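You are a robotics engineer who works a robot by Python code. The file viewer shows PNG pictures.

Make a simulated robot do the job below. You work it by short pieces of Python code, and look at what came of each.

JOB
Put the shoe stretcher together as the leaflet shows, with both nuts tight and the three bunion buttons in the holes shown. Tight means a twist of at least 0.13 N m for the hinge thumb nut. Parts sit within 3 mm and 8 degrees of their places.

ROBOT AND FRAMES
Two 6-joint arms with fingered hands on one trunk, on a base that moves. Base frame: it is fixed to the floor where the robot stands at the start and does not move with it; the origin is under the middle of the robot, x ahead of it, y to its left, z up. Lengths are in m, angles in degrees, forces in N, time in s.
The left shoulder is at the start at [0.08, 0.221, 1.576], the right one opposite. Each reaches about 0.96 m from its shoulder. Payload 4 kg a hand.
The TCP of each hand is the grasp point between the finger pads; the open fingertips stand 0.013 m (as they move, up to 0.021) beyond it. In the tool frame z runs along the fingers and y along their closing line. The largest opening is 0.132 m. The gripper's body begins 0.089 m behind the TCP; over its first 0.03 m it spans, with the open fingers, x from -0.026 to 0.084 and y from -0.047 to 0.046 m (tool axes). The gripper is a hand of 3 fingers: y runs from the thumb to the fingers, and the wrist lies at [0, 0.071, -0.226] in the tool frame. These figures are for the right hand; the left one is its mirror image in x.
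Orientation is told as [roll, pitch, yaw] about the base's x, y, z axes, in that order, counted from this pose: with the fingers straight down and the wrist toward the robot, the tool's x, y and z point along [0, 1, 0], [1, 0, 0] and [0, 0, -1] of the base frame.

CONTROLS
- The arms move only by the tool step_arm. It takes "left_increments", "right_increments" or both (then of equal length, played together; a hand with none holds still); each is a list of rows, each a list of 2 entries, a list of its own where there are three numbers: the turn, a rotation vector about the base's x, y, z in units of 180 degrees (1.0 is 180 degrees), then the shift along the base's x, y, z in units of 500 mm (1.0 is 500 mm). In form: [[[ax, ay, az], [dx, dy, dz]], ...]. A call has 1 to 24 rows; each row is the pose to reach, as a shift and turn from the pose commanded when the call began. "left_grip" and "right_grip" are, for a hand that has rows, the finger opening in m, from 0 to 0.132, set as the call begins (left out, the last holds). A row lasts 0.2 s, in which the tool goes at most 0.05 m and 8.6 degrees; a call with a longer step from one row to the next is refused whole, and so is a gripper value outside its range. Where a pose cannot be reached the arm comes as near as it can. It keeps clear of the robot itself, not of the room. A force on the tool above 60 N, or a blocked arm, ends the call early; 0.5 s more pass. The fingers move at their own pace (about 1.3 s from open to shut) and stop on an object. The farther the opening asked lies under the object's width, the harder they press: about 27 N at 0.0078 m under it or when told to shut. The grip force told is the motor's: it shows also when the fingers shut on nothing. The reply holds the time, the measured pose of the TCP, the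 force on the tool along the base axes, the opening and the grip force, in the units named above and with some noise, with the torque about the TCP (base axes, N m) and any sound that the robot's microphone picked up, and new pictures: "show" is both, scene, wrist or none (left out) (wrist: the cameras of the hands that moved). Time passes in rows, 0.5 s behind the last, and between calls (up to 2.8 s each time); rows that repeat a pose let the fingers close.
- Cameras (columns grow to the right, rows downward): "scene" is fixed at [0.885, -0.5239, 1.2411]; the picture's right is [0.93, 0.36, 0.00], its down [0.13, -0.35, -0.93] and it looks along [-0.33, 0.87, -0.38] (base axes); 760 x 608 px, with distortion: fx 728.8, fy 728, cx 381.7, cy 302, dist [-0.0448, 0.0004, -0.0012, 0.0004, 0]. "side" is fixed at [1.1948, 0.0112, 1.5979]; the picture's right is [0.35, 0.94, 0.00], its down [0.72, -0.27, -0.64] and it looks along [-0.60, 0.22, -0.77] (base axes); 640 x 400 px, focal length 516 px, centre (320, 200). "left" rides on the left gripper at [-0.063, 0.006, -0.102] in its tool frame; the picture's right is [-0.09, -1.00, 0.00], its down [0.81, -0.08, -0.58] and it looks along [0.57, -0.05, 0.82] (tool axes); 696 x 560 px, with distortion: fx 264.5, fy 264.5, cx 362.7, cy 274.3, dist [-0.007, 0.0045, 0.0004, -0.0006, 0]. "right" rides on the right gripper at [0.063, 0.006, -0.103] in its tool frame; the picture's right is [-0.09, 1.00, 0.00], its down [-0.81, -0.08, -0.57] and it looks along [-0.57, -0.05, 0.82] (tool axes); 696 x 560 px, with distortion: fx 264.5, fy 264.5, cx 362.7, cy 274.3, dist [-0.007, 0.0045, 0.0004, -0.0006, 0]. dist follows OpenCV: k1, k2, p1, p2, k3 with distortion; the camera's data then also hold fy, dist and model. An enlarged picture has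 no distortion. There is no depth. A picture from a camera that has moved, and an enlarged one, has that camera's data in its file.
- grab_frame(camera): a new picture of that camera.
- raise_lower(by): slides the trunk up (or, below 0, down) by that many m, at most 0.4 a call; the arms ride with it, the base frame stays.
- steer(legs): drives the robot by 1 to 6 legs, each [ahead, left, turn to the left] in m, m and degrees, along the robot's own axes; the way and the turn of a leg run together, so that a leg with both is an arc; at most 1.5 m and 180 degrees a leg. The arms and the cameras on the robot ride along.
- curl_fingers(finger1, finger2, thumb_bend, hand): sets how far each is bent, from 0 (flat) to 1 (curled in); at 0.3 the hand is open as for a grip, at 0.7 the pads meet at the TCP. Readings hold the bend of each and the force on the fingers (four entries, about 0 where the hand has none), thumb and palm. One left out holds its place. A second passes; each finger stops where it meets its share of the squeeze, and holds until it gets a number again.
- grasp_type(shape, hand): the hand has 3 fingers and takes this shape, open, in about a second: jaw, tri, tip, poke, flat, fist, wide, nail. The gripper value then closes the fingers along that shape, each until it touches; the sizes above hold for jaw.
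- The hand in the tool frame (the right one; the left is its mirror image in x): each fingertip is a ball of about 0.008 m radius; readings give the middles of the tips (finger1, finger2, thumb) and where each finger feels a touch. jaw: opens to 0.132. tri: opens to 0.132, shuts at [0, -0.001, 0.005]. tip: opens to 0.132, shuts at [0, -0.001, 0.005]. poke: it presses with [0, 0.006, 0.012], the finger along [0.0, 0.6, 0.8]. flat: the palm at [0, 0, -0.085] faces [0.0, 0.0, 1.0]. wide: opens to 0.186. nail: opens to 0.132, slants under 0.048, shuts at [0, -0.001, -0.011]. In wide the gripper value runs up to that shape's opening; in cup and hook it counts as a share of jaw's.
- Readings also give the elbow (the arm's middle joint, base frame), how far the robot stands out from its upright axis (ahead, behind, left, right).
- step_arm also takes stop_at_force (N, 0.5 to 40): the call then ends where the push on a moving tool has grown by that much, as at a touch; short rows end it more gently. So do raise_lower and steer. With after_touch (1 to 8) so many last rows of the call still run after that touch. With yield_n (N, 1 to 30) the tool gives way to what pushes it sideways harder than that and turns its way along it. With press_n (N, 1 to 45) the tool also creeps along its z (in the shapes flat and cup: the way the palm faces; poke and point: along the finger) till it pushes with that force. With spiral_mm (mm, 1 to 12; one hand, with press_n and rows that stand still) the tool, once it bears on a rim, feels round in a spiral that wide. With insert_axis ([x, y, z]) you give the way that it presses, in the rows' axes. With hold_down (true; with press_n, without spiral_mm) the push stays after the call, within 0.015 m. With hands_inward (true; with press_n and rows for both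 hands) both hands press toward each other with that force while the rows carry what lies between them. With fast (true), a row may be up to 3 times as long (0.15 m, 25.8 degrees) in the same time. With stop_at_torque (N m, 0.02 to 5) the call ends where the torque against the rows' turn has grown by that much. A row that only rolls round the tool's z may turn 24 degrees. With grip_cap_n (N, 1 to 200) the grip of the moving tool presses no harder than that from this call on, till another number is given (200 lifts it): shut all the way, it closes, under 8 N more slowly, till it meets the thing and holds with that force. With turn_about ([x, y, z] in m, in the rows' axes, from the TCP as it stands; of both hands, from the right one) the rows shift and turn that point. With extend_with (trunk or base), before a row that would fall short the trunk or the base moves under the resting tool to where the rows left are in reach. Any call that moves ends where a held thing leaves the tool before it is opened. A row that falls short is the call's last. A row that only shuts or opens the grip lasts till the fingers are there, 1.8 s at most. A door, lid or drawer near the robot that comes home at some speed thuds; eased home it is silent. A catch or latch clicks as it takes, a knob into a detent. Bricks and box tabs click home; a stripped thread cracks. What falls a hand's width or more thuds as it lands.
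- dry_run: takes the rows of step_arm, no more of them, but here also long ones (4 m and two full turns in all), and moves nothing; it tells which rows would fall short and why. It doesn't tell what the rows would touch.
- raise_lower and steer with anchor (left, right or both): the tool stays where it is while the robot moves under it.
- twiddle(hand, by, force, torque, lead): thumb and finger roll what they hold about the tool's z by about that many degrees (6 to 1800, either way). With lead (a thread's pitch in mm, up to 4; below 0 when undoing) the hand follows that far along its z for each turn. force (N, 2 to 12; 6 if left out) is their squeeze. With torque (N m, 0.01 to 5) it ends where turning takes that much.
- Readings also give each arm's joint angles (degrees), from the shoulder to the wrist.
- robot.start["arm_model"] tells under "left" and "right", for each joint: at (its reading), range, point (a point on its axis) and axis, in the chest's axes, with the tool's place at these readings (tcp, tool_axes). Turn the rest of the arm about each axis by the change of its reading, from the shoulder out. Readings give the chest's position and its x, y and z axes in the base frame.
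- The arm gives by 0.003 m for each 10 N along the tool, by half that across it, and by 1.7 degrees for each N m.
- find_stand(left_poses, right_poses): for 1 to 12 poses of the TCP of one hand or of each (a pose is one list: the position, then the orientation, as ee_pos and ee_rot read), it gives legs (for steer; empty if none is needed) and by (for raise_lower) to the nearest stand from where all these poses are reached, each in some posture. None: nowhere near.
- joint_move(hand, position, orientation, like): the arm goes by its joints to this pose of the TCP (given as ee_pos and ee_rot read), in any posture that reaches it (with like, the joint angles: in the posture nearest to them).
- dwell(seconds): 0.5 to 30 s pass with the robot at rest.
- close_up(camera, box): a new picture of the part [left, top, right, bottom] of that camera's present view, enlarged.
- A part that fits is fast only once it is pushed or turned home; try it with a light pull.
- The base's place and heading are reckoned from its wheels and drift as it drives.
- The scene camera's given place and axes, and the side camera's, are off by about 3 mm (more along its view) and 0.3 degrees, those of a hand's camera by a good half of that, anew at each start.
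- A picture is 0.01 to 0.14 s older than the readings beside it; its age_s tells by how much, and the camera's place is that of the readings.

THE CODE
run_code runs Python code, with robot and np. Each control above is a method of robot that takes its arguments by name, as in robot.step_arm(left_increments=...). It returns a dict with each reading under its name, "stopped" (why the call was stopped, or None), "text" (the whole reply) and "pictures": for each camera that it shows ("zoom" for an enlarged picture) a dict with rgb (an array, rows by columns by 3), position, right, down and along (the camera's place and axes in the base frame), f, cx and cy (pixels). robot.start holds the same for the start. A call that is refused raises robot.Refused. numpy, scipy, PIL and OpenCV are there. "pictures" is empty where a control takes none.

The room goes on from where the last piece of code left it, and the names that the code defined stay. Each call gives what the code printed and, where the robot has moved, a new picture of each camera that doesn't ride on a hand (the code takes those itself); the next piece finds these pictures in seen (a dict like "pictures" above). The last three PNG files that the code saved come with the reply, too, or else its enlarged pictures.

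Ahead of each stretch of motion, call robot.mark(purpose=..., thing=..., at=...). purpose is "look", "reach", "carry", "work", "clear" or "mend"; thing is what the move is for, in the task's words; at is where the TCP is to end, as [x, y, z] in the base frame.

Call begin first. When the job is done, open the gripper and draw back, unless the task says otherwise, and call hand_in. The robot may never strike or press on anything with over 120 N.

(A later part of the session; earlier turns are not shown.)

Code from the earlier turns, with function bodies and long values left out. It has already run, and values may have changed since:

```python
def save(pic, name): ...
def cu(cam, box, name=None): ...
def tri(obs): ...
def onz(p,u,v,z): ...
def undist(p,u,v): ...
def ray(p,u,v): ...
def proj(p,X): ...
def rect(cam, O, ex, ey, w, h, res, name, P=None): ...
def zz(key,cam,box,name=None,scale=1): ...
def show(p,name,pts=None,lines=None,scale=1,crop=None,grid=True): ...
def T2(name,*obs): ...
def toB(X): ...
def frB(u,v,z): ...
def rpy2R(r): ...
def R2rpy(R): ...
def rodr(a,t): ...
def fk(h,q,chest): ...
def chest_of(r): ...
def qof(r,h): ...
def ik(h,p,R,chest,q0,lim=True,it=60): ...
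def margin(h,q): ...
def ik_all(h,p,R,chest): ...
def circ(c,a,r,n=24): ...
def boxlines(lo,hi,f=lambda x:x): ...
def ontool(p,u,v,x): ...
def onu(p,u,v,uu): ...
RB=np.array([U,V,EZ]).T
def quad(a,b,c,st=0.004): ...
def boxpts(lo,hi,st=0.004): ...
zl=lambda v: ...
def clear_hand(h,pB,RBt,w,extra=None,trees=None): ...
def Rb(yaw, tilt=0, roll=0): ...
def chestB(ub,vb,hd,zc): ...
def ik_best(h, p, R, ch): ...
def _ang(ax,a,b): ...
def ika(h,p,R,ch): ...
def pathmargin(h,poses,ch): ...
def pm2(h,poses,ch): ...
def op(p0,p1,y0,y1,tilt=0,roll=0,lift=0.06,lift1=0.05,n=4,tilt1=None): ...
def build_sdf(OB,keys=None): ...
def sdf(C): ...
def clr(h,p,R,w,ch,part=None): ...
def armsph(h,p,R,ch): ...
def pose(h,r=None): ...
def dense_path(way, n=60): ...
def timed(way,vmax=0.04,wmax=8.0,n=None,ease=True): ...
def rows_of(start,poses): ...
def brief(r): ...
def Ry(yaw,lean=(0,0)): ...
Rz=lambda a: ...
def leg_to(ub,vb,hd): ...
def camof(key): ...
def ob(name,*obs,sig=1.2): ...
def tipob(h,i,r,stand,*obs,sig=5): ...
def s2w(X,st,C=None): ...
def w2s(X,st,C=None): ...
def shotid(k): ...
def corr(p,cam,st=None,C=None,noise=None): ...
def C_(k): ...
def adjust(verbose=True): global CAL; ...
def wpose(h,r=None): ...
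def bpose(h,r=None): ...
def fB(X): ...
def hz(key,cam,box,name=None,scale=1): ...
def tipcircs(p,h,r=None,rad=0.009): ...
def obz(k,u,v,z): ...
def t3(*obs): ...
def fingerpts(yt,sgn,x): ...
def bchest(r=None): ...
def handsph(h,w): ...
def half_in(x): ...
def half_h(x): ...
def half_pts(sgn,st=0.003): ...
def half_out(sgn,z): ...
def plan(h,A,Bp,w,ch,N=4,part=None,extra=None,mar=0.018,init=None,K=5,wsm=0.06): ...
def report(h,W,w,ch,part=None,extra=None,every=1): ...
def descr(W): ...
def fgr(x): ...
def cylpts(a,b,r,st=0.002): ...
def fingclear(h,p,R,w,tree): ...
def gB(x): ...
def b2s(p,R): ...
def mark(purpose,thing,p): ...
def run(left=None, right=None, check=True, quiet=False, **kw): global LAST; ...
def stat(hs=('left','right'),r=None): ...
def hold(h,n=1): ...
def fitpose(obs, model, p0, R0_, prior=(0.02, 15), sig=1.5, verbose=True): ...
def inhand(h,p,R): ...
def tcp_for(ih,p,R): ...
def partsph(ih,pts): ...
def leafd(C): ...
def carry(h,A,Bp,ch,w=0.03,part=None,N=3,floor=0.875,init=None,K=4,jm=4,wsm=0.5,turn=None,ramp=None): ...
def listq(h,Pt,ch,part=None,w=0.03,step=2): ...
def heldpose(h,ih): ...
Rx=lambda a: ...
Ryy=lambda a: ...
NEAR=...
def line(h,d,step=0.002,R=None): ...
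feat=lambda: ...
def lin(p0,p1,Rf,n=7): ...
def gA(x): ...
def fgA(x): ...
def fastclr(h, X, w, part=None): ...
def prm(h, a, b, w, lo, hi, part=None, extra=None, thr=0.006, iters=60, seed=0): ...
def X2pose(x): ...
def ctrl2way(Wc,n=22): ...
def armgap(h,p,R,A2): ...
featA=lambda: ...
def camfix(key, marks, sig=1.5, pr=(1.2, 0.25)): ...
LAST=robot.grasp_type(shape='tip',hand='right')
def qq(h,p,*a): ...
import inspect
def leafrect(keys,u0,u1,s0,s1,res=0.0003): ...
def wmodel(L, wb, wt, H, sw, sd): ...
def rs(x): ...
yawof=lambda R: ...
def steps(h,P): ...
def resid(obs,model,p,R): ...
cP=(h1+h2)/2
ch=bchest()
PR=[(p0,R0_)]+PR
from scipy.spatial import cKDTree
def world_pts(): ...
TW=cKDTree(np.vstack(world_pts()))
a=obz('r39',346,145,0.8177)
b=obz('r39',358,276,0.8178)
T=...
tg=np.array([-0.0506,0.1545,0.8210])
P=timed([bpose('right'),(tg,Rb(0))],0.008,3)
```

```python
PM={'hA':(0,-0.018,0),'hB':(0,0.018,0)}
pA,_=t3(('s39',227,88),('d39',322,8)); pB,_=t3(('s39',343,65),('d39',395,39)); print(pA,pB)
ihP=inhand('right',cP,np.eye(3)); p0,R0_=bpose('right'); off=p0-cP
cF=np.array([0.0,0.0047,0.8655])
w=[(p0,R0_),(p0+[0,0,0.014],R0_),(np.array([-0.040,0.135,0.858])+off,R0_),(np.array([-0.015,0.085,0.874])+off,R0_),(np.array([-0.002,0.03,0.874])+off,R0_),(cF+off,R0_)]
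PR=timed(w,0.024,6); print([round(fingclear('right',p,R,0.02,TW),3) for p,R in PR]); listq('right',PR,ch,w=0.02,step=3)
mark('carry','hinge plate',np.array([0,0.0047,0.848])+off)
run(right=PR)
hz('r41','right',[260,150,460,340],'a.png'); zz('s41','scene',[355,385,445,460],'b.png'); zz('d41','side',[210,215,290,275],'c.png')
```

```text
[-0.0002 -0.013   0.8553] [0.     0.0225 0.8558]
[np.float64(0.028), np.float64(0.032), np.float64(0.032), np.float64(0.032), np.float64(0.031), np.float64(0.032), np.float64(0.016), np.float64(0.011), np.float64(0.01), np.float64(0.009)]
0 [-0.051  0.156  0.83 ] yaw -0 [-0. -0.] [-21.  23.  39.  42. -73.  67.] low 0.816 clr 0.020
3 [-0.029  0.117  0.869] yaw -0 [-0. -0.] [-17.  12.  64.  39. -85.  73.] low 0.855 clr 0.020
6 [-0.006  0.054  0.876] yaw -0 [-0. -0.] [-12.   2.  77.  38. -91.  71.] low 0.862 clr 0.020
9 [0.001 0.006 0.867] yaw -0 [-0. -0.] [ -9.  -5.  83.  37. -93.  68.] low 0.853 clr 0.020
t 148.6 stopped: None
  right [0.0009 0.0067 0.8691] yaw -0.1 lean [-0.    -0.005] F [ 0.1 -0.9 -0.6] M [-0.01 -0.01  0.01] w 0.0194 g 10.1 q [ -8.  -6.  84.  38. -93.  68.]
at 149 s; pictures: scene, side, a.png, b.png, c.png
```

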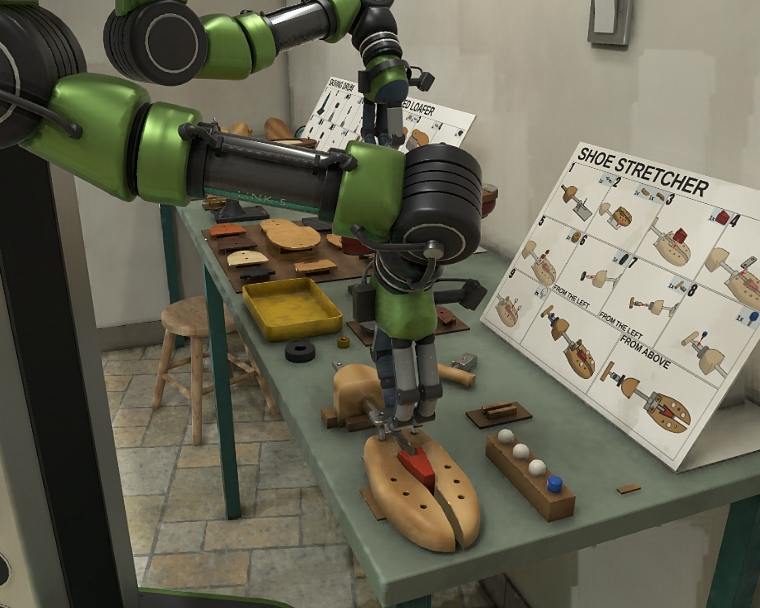

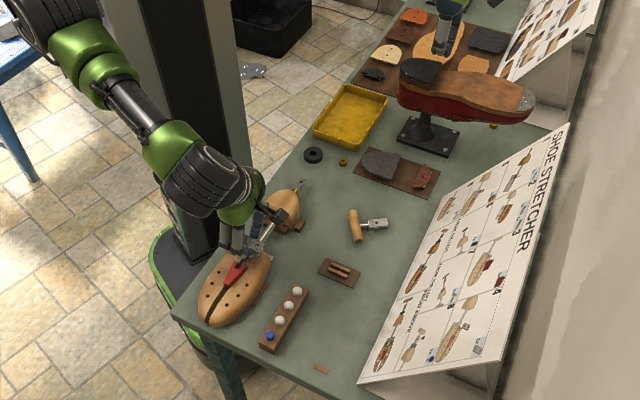

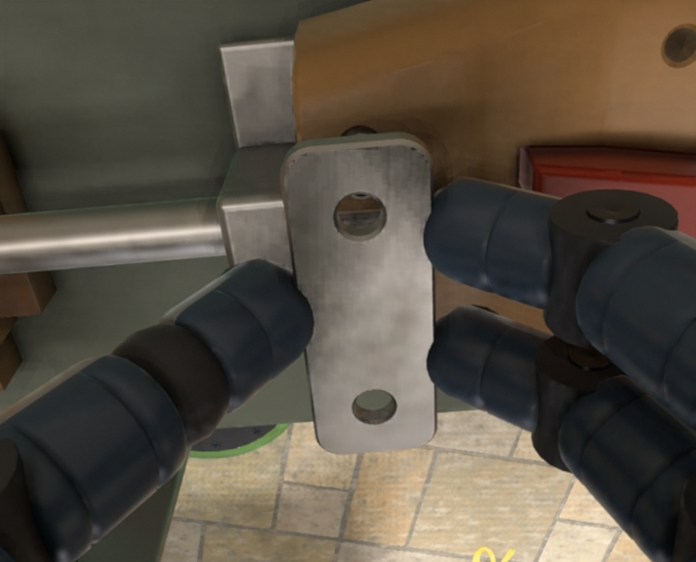

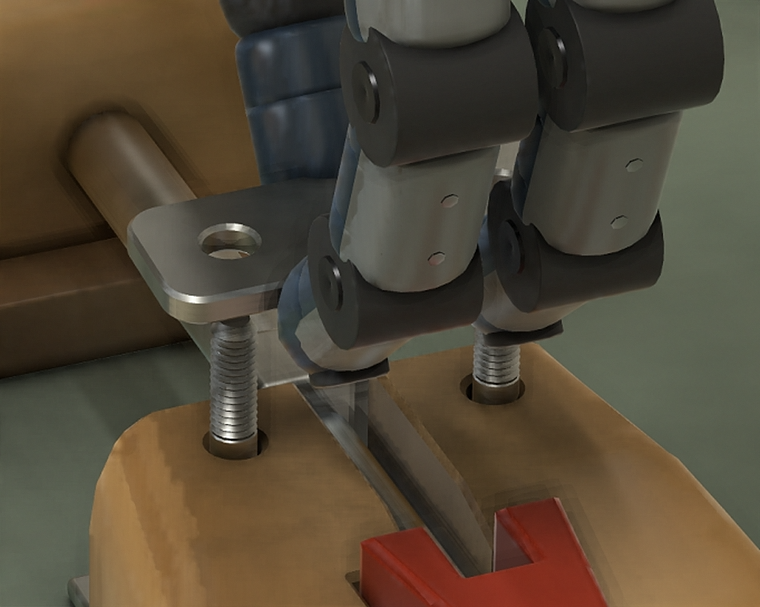

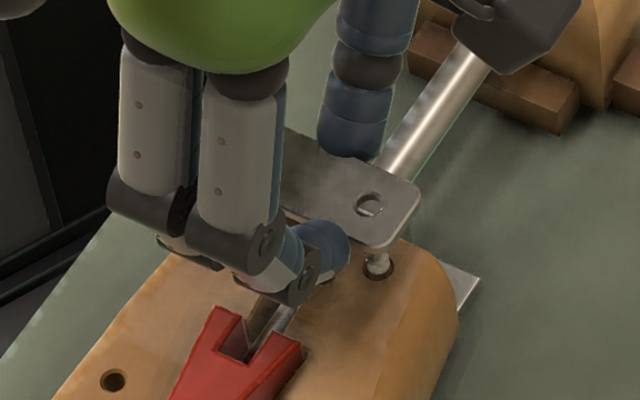

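```python
pp,Rp=heldpose('right',ihP); print('pred',pp.round(4))
camfix('r41',[((0.057,0.0326,0.8313),683,45),((0.0292,0.018,0.8361),519,146)],sig=3)
o=[('s41','hA',230,239,2),('d41','hB',369,204,1.5),('r41','hB',360,217,6),('r41','hA',374,407,6)]
pf,Rf=fitpose(o,PM,pp,Rp,prior=(0.002,0.7))
print([ (pf+Rf@np.array(v)).round(4) for v in PM.values()])
for k in('s41','d41','r41'):
    L=[circ(fB(pf+Rf@np.array(v)),[0,0,1],0.004) for v in PM.values()]
    for p in(pA,pB):
        L+=[circ(fB(np.array([p[0],p[1],z])),[0,0,1],0.003) for z in(0.8385,0.855)]+[[fB(np.array([p[0],p[1],z])) for z in(0.8385,pf[2])]]
    show(C_(k),{'s':'a','d':'b','r':'c'}[k[0]]+'.png',lines=L)
```

```text
pred [0.0004 0.0059 0.8671]
shot [-0.34  1.21  0.76 -0.17 -0.05 -0.05] res 1.0
fit p [-0.0002  0.0044  0.8674] rpy [ 0.1  0.2 -0.1] sd [0.36 0.23 0.37 0.62 0.7  0.59] res 0.9
[array([-0.0003, -0.0136,  0.8674]), array([-0.0002,  0.0224,  0.8675])]
at 149 s; pictures: a.png, b.png, c.png
```

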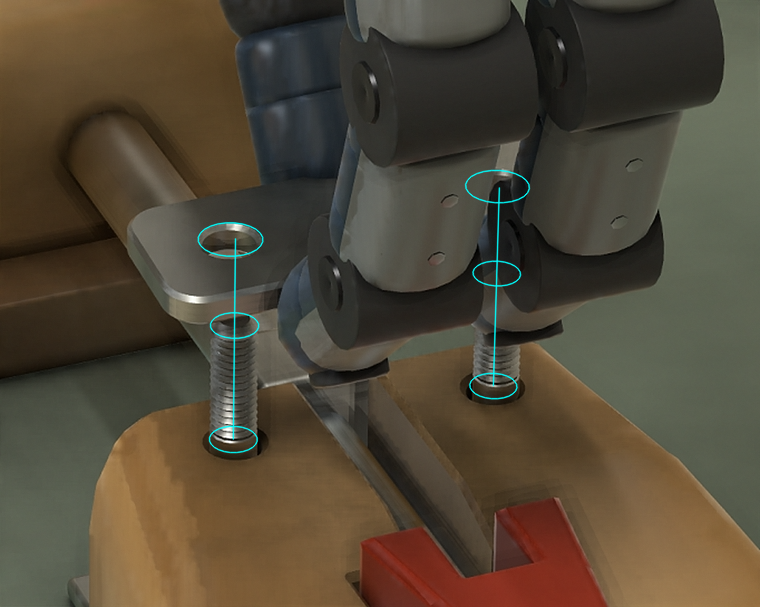

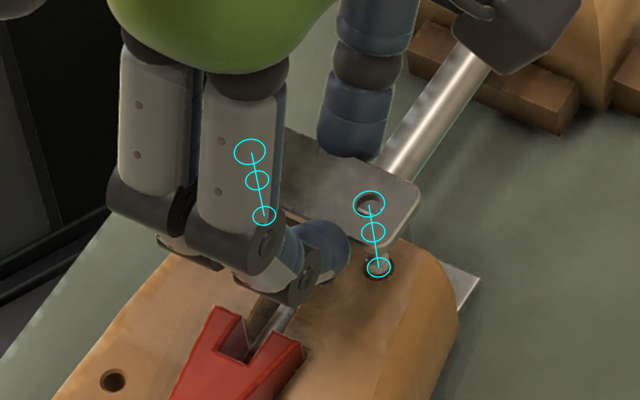

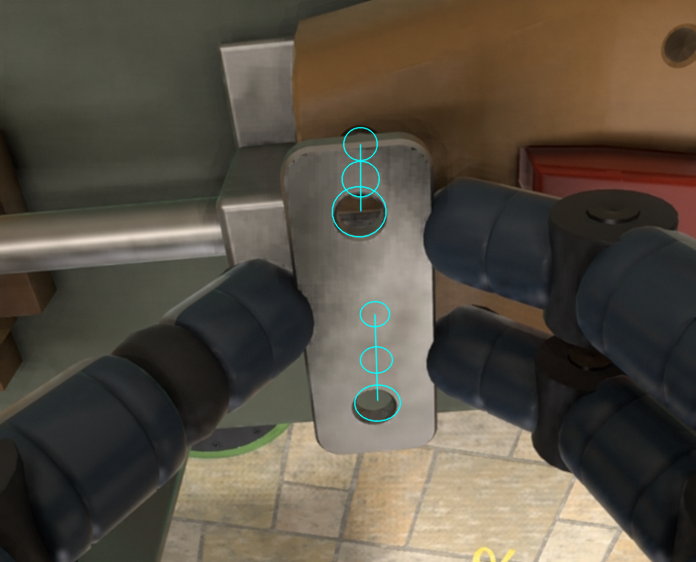

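```python
run(right=line('right',[0,0.0003,-0.0165],0.0025),stop_at_force=3)
hz('r42','right',[260,150,460,340],'a.png'); zz('s42','scene',[355,385,445,460],'b.png'); zz('d42','side',[210,215,290,275],'c.png')
```

```text
t 150.4 stopped: None
  right [0.0003 0.0056 0.8533] yaw -0.0 lean [-0.002 -0.003] F [ 0.9 -0.  -1. ] M [0.02 0.02 0.02] w 0.0198 g 10.0 q [ -8.  -5.  80.  37. -91.  66.]
at 150 s; pictures: scene, side, a.png, b.png, c.png
```

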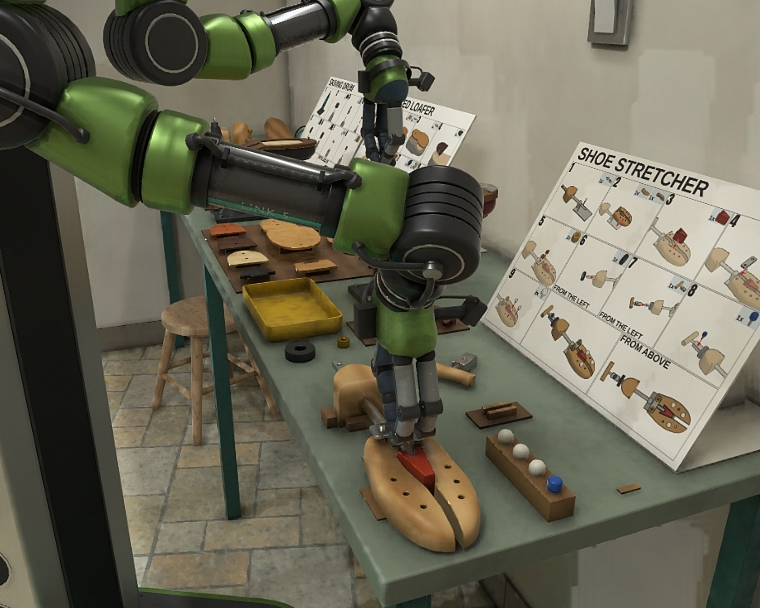

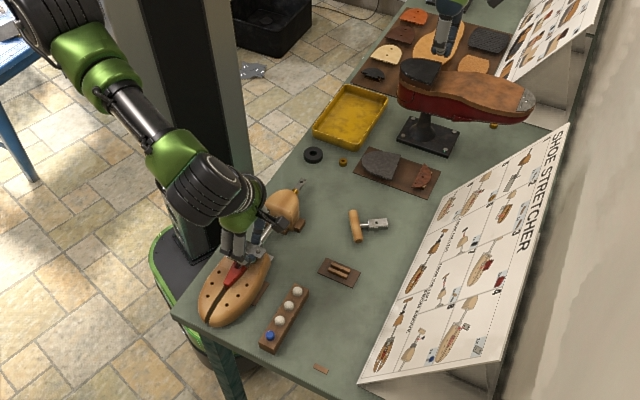

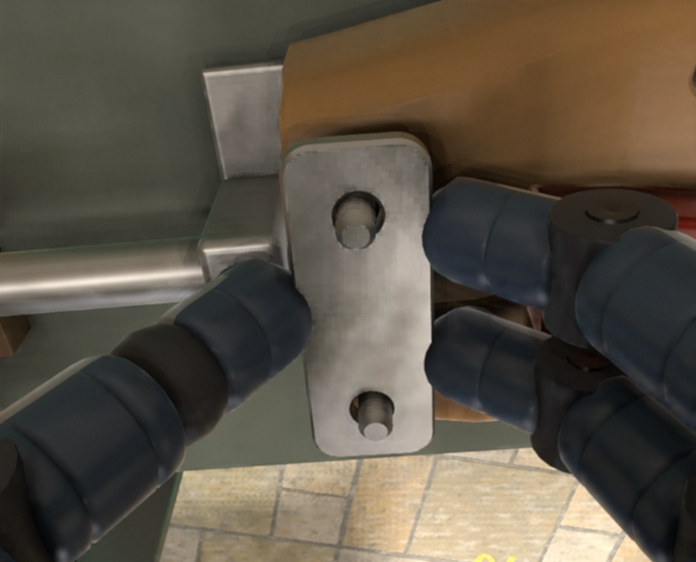

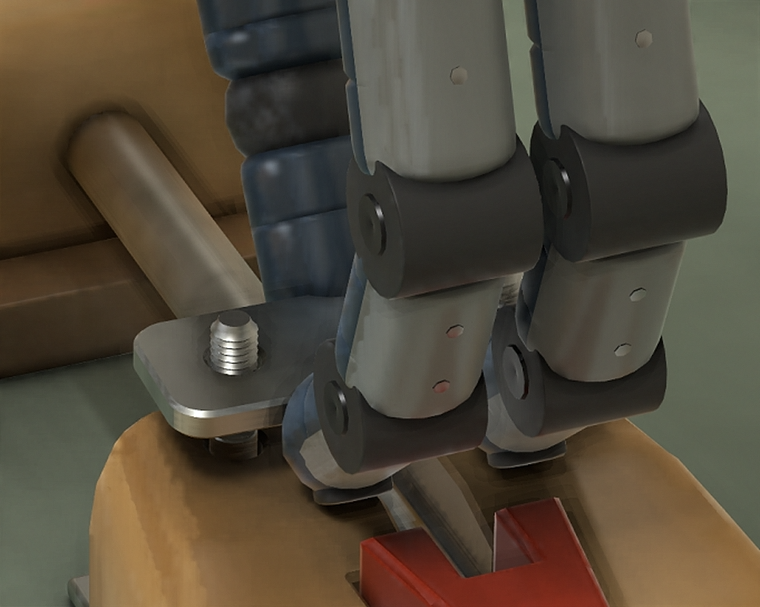

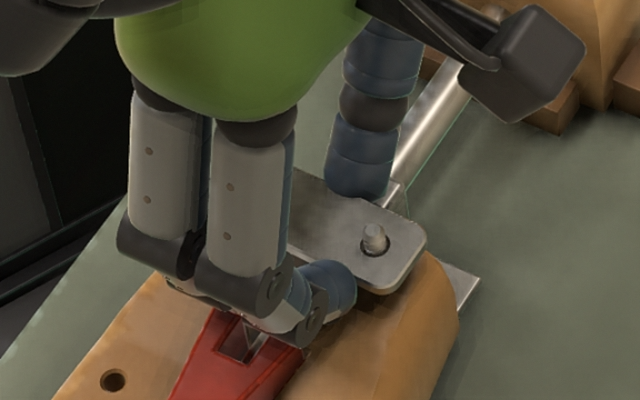

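```python
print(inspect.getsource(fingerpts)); print(type(NEAR), getattr(NEAR,'shape',None) if not isinstance(NEAR,(list,dict)) else len(NEAR))
zz('s43','scene',[275,305,375,380],'a.png'); zz('d43','side',[295,130,375,180],'b.png')
print(np.array(fingerpts(0.0135,1,0.012)).round(4)); print(np.array(fingerpts(0.0135,-1,0)).round(4))
```

```text
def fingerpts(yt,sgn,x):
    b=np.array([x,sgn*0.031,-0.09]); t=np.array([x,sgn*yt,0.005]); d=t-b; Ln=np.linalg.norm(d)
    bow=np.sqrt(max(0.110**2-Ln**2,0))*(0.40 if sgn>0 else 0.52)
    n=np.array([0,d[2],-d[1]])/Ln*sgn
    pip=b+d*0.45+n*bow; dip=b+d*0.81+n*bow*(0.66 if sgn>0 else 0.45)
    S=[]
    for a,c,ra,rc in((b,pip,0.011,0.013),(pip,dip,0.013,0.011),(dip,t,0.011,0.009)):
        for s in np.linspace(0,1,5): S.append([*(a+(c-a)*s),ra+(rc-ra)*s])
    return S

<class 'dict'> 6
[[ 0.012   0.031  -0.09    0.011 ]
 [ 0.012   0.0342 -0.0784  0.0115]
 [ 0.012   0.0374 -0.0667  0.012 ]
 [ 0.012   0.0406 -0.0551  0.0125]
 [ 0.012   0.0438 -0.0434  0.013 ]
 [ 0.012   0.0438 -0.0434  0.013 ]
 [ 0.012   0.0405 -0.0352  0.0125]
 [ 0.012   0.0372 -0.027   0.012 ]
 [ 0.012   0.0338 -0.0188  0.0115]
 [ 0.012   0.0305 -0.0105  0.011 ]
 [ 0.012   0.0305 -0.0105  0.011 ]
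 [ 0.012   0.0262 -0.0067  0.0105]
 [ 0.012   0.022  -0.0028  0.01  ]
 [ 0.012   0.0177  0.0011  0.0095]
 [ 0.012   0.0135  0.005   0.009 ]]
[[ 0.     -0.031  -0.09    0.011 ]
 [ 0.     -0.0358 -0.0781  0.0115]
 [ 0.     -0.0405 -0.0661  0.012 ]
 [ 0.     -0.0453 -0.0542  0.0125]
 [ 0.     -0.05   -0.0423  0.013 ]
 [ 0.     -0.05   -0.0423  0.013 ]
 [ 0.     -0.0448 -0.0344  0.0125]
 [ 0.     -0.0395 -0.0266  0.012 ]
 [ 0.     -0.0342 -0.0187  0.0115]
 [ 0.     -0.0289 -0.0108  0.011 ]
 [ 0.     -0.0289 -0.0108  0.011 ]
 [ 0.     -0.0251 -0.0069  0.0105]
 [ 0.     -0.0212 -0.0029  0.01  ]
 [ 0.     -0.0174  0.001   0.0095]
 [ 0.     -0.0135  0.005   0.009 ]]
at 150 s; pictures: a.png, b.png
```

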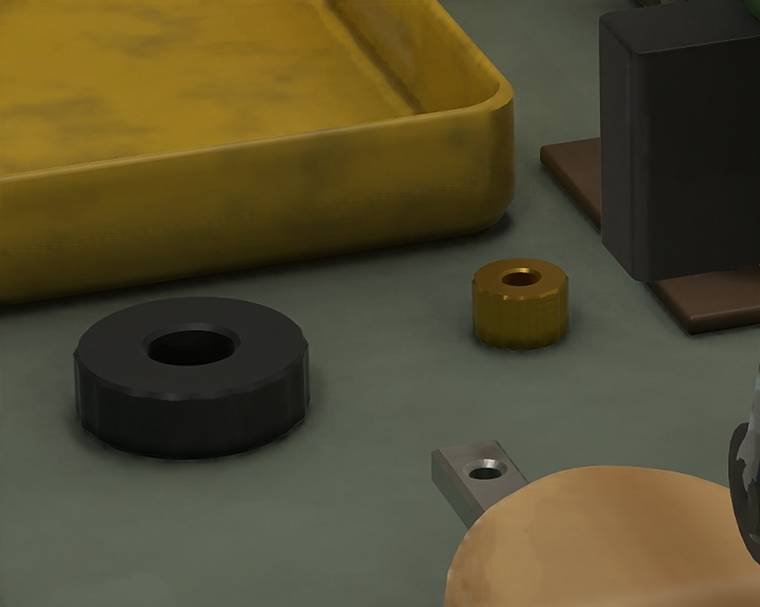

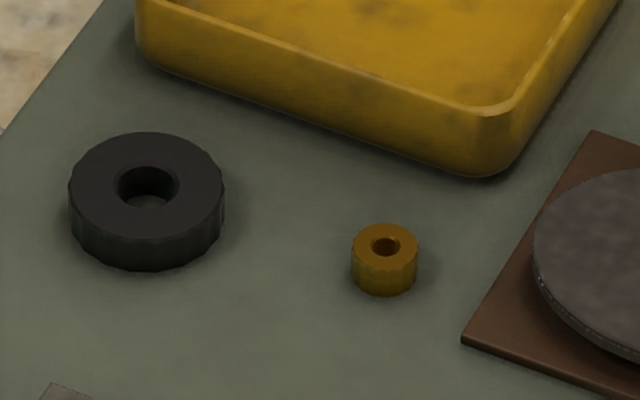

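```python
n1,r=t3(('s43',521,277),('d43',385,245)); print('nut1',n1.round(4),r)
wh,r=t3(('s43',191,344),('d43',147,184)); print('wheel',wh.round(4),r)
print('nut bottom',obz('s43',521,349,0.80).round(4),obz('d43',385,295,0.80).round(4),'side',obz('d43',351,250,n1[2]).round(4),obz('d43',418,246,n1[2]).round(4))
print('tray',[obz('d43',u,v,0.826).round(3) for u,v in[(300,68),(480,114),(512,104),(560,45)]],'board',obz('d43',462,338,0.803).round(3))
tray=np.vstack([boxpts([-0.36,-0.045,0.8],[-0.335,0.056,0.826],0.002)])
T1=cKDTree(np.vstack([tray,cylpts([wh[0],wh[1],0.8],[wh[0],wh[1],0.8135],0.021),boxpts([-0.373,0.075,0.8],[-0.285,0.2,0.804],0.002),boxpts([-0.36,0.092,0.8],[-0.29,0.16,0.82],0.002)]))
for y in range(-60,91,15):
    R=Rb(y); p=np.array([n1[0],n1[1],0.8135])-R@[0,0.002,0]; print(y,round(fingclear('right',p,R,0.026,T1),4),qq('right',p,y))
zN=0.8418
for nm,pc,po,nut in(('A,post',pA,pB,False),('B,post',pB,pA,False),('A,nut',pA,pB,True),('B,nut',pB,pA,True)):
    ob_=[cylpts([po[0],po[1],0.842],[po[0],po[1],0.8563],0.003,0.001),boxpts([0.031,-0.008,0.838],[0.077,0.018,0.842],0.002)]
    if nut: ob_.append(cylpts([po[0],po[1],0.842],[po[0],po[1],0.853],0.008,0.001))
    T2=cKDTree(np.vstack(ob_)); out=[]
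    for y in range(-180,180,15):
        R=Rb(y); p=np.array([pc[0],pc[1],zN+0.014])-R@[0,0.002,0]; out.append('%d:%.0f'%(y,1000*fingclear('right',p,R,0.015,T2)))
    print(nm,' '.join(out))
```

```text
nut1 [-0.2973  0.0475  0.8114] [0.2, 0.2]
wheel [-0.2877 -0.018   0.8129] [0.1, 0.1]
nut bottom [-0.2905  0.0452  0.8   ] [-0.2911  0.0508  0.8   ] side [-0.2918  0.0401  0.8114] [-0.3011  0.0552  0.8114]
tray [array([-0.334,  0.005,  0.826]), array([-0.34 ,  0.055,  0.826]), array([-0.347,  0.061,  0.826]), array([-0.373,  0.063,  0.826])] board [-0.284  0.076  0.803]
-60 -0.0002 [-65, 5, 61, -10, -28, -166]
-45 0.0028 [-62, 6, 61, 15, -28, 159]
-30 0.0005 [-59, 7, 60, 32, -35, 130]
-15 -0.009 [-57, 9, 57, 41, -44, 110]
0 -0.0101 [-56, 11, 54, 45, -53, 94]
15 -0.0094 [-55, 15, 49, 45, -63, 81]
30 -0.0057 [-55, 19, 43, 43, -71, 69]
45 -0.0018 [-55, 24, 35, 39, -77, 57]
60 -0.0022 [-56, 30, 24, 34, -80, 44]
75 -0.0021 None
90 -0.0004 None
A,post -180:7 -165:7 -150:9 -135:11 -120:6 -105:-0 -90:-3 -75:-0 -60:6 -45:8 -30:7 -15:7 0:9 15:11 30:6 45:1 60:-3 75:-2 90:3 105:-2 120:-3 135:1 150:6 165:10
B,post -180:7 -165:10 -150:6 -135:1 -120:-3 -105:-2 -90:3 -75:-2 -60:-3 -45:1 -30:6 -15:11 0:9 15:7 30:7 45:8 60:6 75:-0 90:-3 105:-0 120:6 135:11 150:8 165:7
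A,nut -180:7 -165:7 -150:9 -135:8 -120:2 -105:-2 -90:-4 -75:-2 -60:3 -45:8 -30:7 -15:7 0:9 15:6 30:1 45:-2 60:-4 75:-3 90:2 105:-3 120:-4 135:-2 150:2 165:6
B,nut -180:7 -165:6 -150:1 -135:-2 -120:-4 -105:-3 -90:2 -75:-3 -60:-4 -45:-2 -30:2 -15:6 0:9 15:7 30:7 45:8 60:2 75:-2 90:-4 105:-2 120:3 135:8 150:8 165:7
at 150 s; pictures: none, as the robot has not moved
```

```python
for y in (-50,-45,-40,-35,30,35,40,45,50):
    R=Rb(y); p=np.array([n1[0],n1[1],0.8138])-R@[0,0.002,0]; print(y,round(fingclear('right',p,R,0.02,T1),4),qq('right',p,y),qq('right',p+[0,0,0.04],y))
ch=bchest(); R1=Rb(-42); gN1=np.array([n1[0],n1[1],0.8138])-R1@[0,0.002,0]
p0,R0_=bpose('right')
w=[(p0,R0_),(p0+[0,0,0.004],R0_),(p0+[0,0,0.024],R0_),(np.array([-0.04,0.018,0.886]),Rb(-6)),(np.array([-0.15,0.04,0.886]),Rb(-22)),(np.array([-0.255,0.048,0.872]),Rb(-37)),(gN1+[0.008,0,0.04],R1),(gN1+[0,0,0.026],R1)]
PR=[(p0,R0_)]+timed(w,0.035,7); listq('right',PR,ch,w=0.03,step=1); print([round(fingclear('right',p,R,0.03,TW),3) for p,R in PR]); print([round(fingclear('right',p,R,0.03,T1),3) for p,R in PR[-4:]])
A2,_=armsph('left',*bpose('left'),ch); S=handsph('left',0.0); A2=np.vstack([A2,np.c_[bpose('left')[0]+S[:,:3]@bpose('left')[1].T,S[:,3]]]); print(min(armgap('right',p,R,A2) for p,R in PR))
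```

```text
-50 0.0034 [-63, 5, 62, 7, -27, 170] [-63, 2, 73, 5, -35, 172]
-45 0.0045 [-62, 6, 61, 15, -28, 159] [-62, 2, 73, 12, -36, 162]
-40 0.0056 [-61, 6, 61, 22, -30, 148] [-61, 3, 72, 18, -38, 153]
-35 0.0037 [-60, 6, 61, 28, -32, 139] [-60, 3, 72, 23, -39, 145]
30 -0.0037 [-55, 19, 43, 43, -71, 69] [-55, 14, 58, 41, -78, 76]
35 -0.0027 [-55, 20, 41, 42, -73, 65] [-55, 15, 56, 40, -81, 72]
40 -0.0014 [-55, 22, 38, 41, -75, 61] [-55, 16, 54, 39, -83, 68]
45 0.0001 [-55, 24, 35, 39, -77, 57] [-55, 17, 53, 38, -86, 64]
50 -0.0 [-55, 25, 32, 37, -78, 53] [-55, 19, 51, 37, -88, 60]
0 [0.    0.006 0.853] yaw -0 [-0. -0.] [ -8.  -4.  80.  37. -91.  66.] low 0.839 clr 0.020
1 [0.    0.006 0.868] yaw -0 [-0. -0.] [ -8.  -5.  83.  37. -93.  68.] low 0.854 clr 0.020
2 [-0.013  0.01   0.883] yaw -3 [-0. -0.] [-11.  -6.  87.  39. -92.  73.] low 0.869 clr 0.020
3 [-0.044  0.019  0.886] yaw -7 [-0. -0.] [-16.  -7.  88.  40. -87.  81.] low 0.872 clr 0.020
4 [-0.076  0.027  0.886] yaw -11 [-0. -0.] [-22.  -7.  89.  40. -80.  89.] low 0.872 clr 0.020
5 [-0.108  0.034  0.886] yaw -16 [-0. -0.] [-28.  -7.  89.  40. -73.  97.] low 0.872 clr 0.020
6 [-0.141  0.039  0.886] yaw -21 [-0. -0.] [-34.  -7.  88.  39. -67. 106.] low 0.872 clr 0.020
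7 [-0.173  0.042  0.885] yaw -25 [-0. -0.] [-40.  -6.  88.  36. -60. 115.] low 0.871 clr 0.020
8 [-0.206  0.045  0.882] yaw -30 [-0. -0.] [-46.  -5.  86.  32. -54. 125.] low 0.868 clr 0.020
9 [-0.238  0.047  0.876] yaw -35 [-0. -0.] [-52.  -3.  83.  27. -48. 136.] low 0.862 clr 0.020
10 [-0.27   0.048  0.867] yaw -39 [-0. -0.] [-57.  -1.  79.  21. -42. 147.] low 0.853 clr 0.020
11 [-0.292  0.049  0.853] yaw -42 [-0. -0.] [-60.   2.  74.  16. -37. 155.] low 0.839 clr 0.020
12 [-0.299  0.049  0.84 ] yaw -42 [-0. -0.] [-61.   3.  69.  16. -35. 155.] low 0.826 clr 0.009
[np.float64(0.001), np.float64(0.013), np.float64(0.014), np.float64(0.021), np.float64(0.02), np.float64(0.02), np.float64(0.02), np.float64(0.02), np.float64(0.03), np.float64(0.043), np.float64(0.053), np.float64(0.059), np.float64(0.059)]
[np.float64(0.059), np.float64(0.042), np.float64(0.026), np.float64(0.014)]
0.1211237783303619
at 150 s; pictures: none, as the robot has not moved
```

```python
mark('reach','first thumb nut',gN1)
run(right=PR,right_grip=0.027,grip_cap_n=10)
hz('r44','right',[260,130,460,330],'a.png'); zz('s44','scene',[355,400,445,475],'b.png'); zz('s44n','scene',[295,290,395,370],'c.png'); zz('d44','side',[215,228,285,275])
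```

```text
t 154.1 stopped: None
  right [-0.299   0.0487  0.8398] yaw -42.0 lean [-0.002 -0.005] F [-0.1 -0.   0.1] M [ 0.05 -0.02  0.  ] w 0.0275 g 0.0 q [-62.   2.  70.  15. -34. 156.]
at 154 s; pictures: scene, side, a.png, b.png, c.png
```

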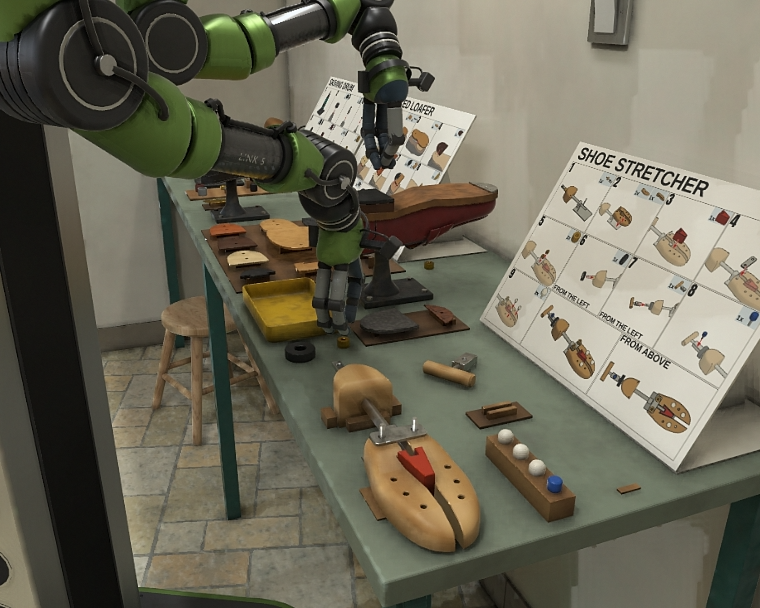

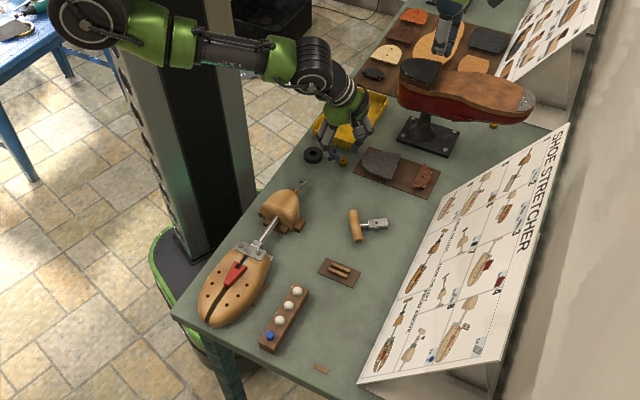

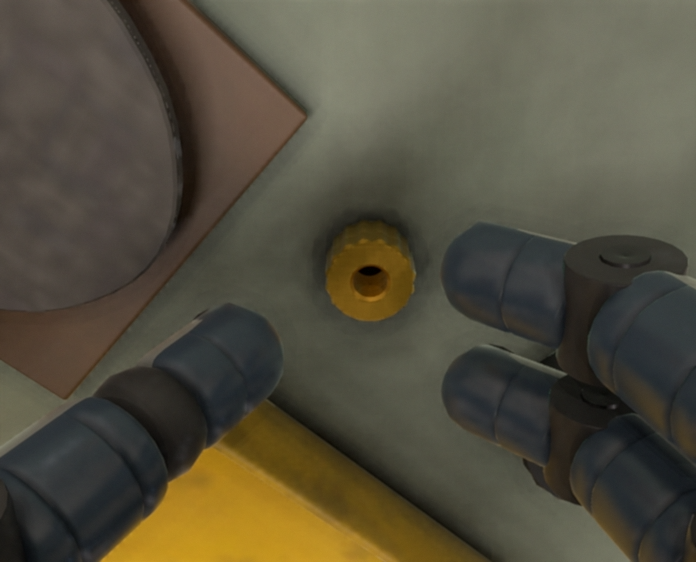

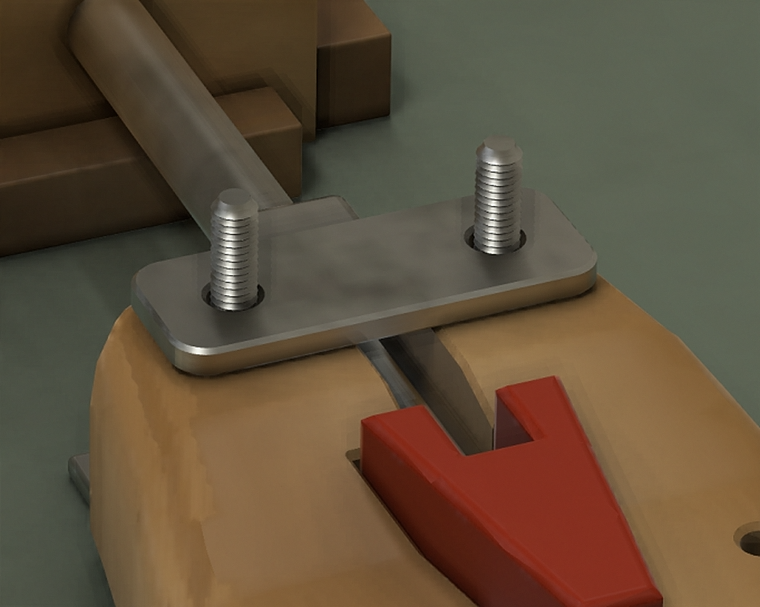

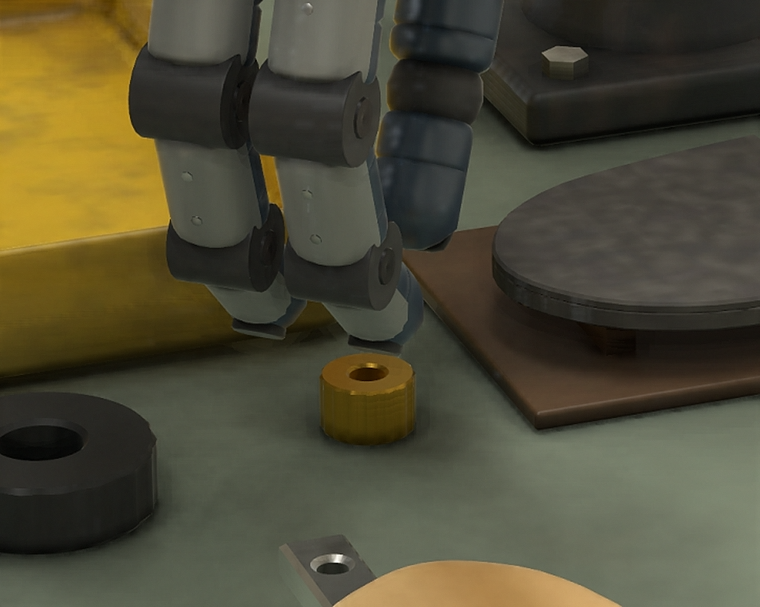

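```python
a=obz('r44',370,283,0.8114); print(a.round(4),n1.round(4))
T,cs=tipcircs(C_('s44n'),'right',rad=0.0083); show(C_('s44n'),'c.png',lines=cs)
c=(a+n1)/2; R1=Rb(-42); tg=np.array([c[0],c[1],0.818])-R1@[0,0.002,0]
P=timed([bpose('right'),(tg,R1)],0.005,3,ease=False)+[(tg-[0,0,d],R1) for d in(0.002,0.0035,0.005,0.006,0.007)]
run(right=P,right_grip=0.02,stop_at_force=2)
print(LAST['right_fingertips'],LAST['right_finger forces'])
hz('r45','right',[260,150,460,350],'a.png'); zz('s45','scene',[305,305,385,370],'b.png')
```

```text
[-0.2971  0.0477  0.8114] [-0.2973  0.0475  0.8114]
t 156.2 stopped: stopped in row 8 (right hand): the force on the tool changed by as much as was asked; the commanded pose now lies on the row's line, as far along as the tool got
  right [-0.2988  0.0491  0.8155] yaw -41.9 lean [0.002 0.005] F [ 0.3 -0.4  0.7] M [-0.01 -0.01  0.02] w 0.0193 g 0.0 q [-61.   5.  63.  19. -30. 153.]
  > stopped in row 8 (right hand): the force on the tool changed by as much as was asked; the commanded pose now lies on the row's line, as far along as the tool got
[[0.0122, 0.018, 0.0048], [-0.012, 0.0183, 0.0062], [-0.0003, -0.0188, 0.0042]] [0.1, 0.0, 0.1, 0.0, 0.0, 0.0]
at 156 s; pictures: scene, side, c.png, a.png, b.png
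```

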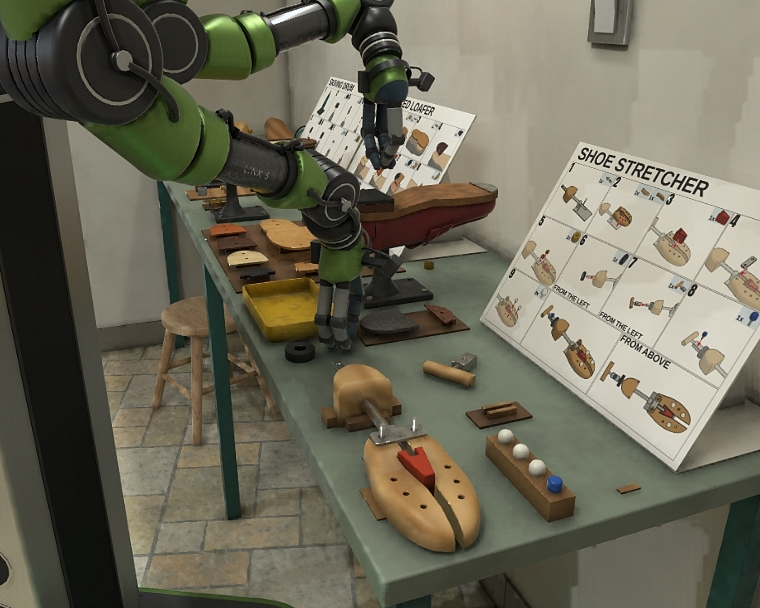

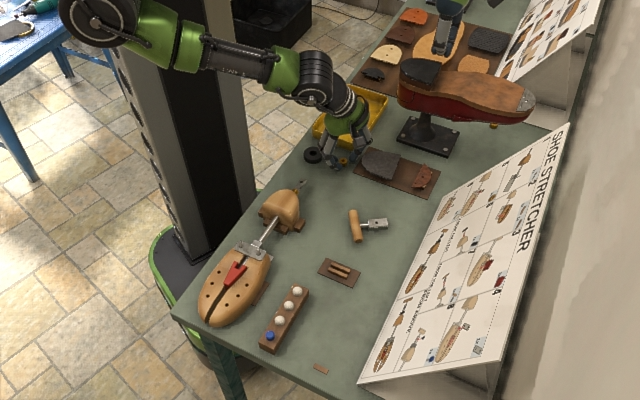

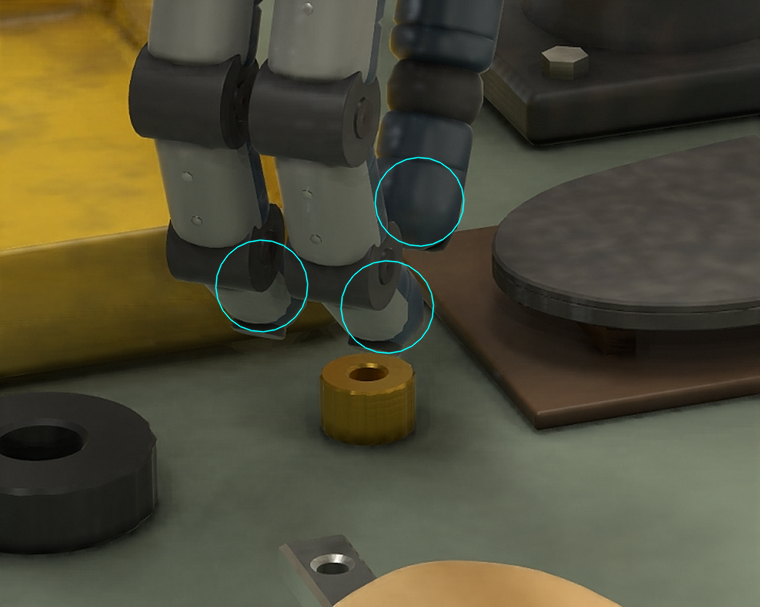

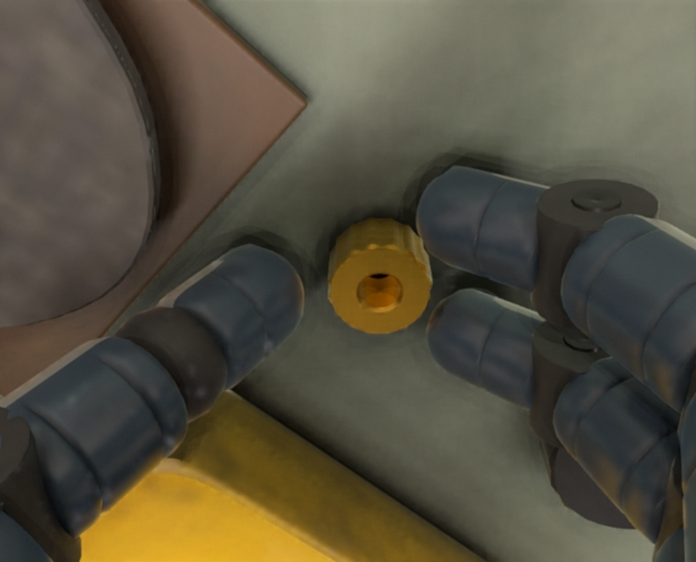

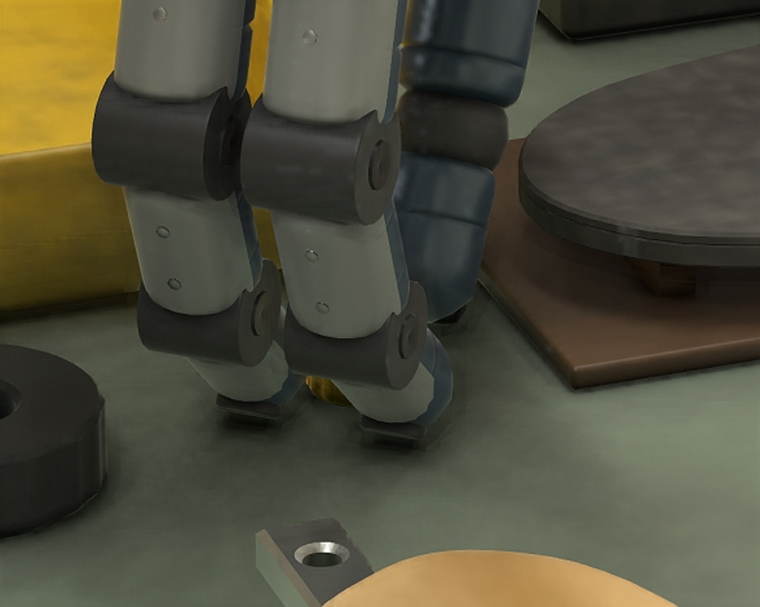

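```python
p0,R0_=bpose('right')
run(right=[(p0+[0,0,-0.0011],R0_)]*5,right_grip=0.0,grip_cap_n=8)
print(LAST['right_fingertips'],LAST['right_finger forces'])
hz('r46','right',[290,190,430,330],'a.png'); zz('s46','scene',[305,305,385,370],'b.png'); zz('d46','side',[315,135,375,180],'c.png')
```

```text
t 157.4 stopped: None
  right [-0.2989  0.0492  0.8139] yaw -41.9 lean [0.003 0.004] F [-0.9  0.5  2.1] M [-0.05 -0.02  0.01] w 0.0097 g 8.4 q [-62.   5.  63.  19. -30. 152.]
[[0.012, 0.0125, 0.0046], [-0.0122, 0.0116, 0.005], [-0.0004, -0.0134, 0.0029]] [3.2, 6.6, 0.0, 0.1, 7.6, 0.0]
at 157 s; pictures: scene, side, a.png, b.png, c.png
```

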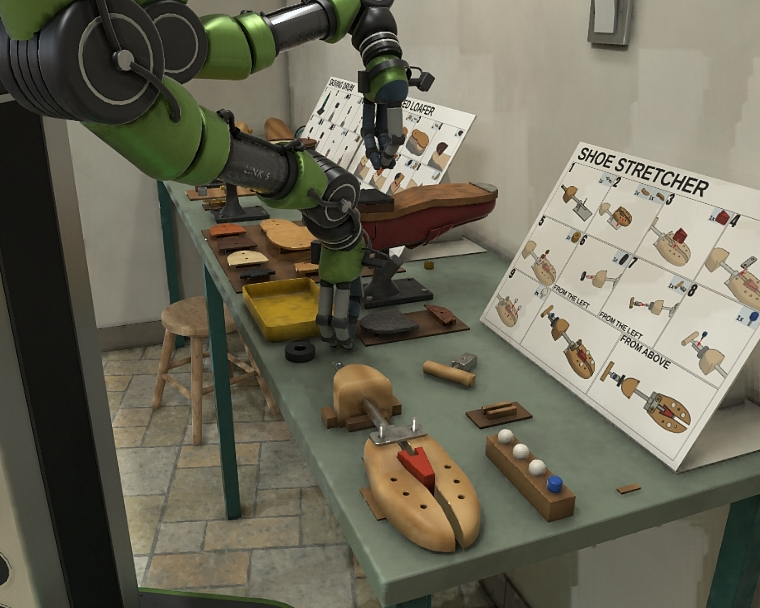

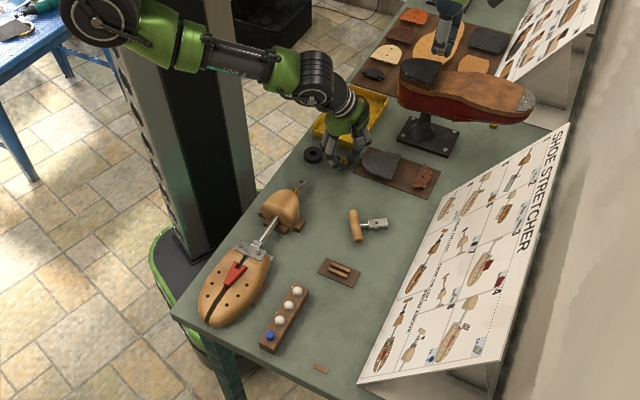

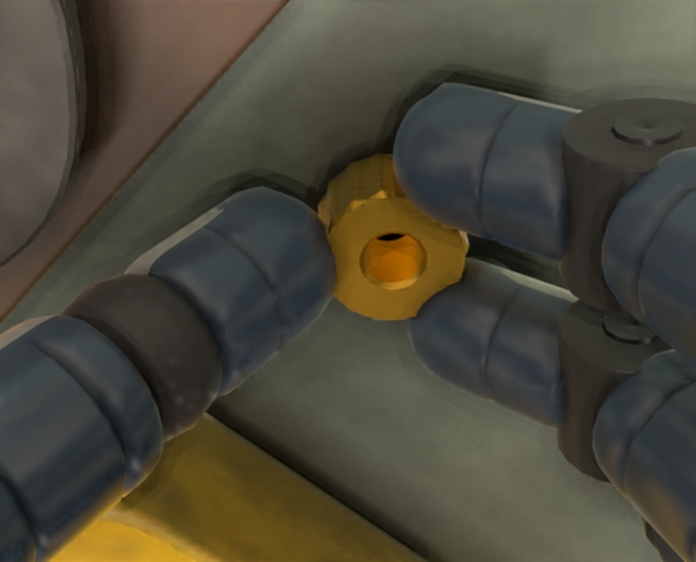

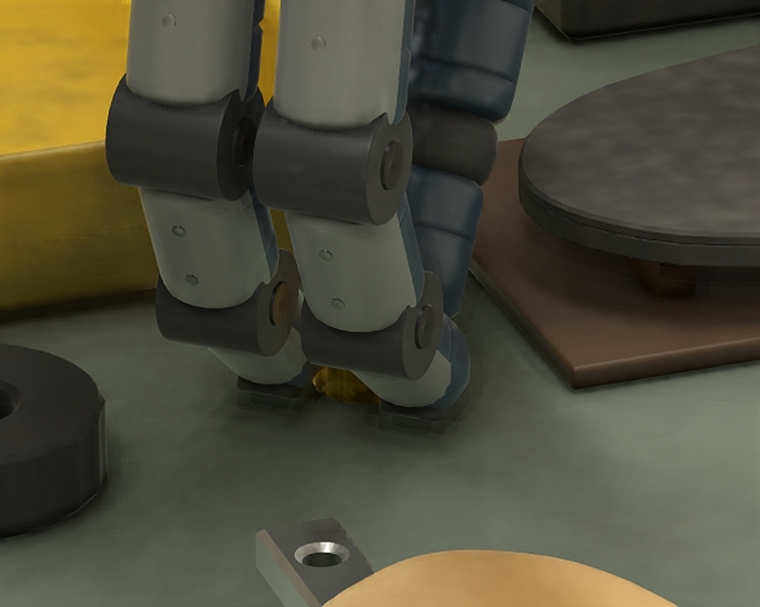

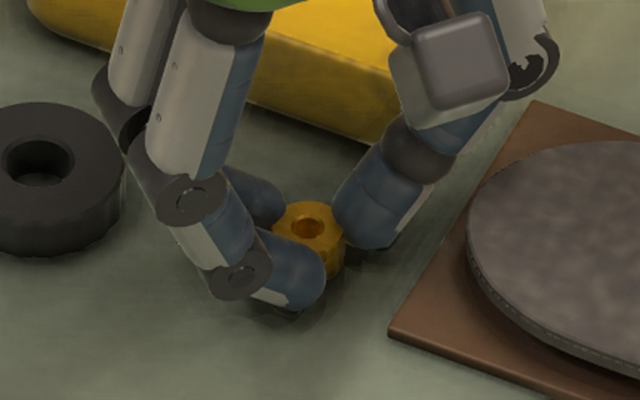

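```python
def nutlines(c,ax=(0,0,1),H=0.0108,ro=0.0081,ri=0.003):
    ax=np.array(ax,float); ax/=np.linalg.norm(ax); aw=RB@ax
    return [circ(fB(c),aw,ro),circ(fB(c),aw,ri+0.0007),circ(fB(c-ax*H),aw,ro),circ(fB(c-ax*H),aw,ri)]
cN,r=t3(('r46',393,260),('d46',308,227)); print(cN,r,obz('r46',393,260,0.8114),obz('d46',308,227,0.8114))
c=obz('r46',393,260,0.8114); show(C_('r46'),'a.png',lines=nutlines(c)); c2=obz('d46',308,227,0.8114); show(C_('d46'),'b.png',lines=nutlines(c2))
show(C_('r45'),'c.png',lines=nutlines(obz('r45',380,293,0.8114)))
print(inhand('right',c,np.eye(3))[0])
```

```text
[-0.295   0.0498  0.8149] [0.3, 0.3] [-0.2964  0.0486  0.8114] [-0.2983  0.0482  0.8114]
[0.0012 0.0023 0.0025]
at 157 s; pictures: a.png, b.png, c.png
```

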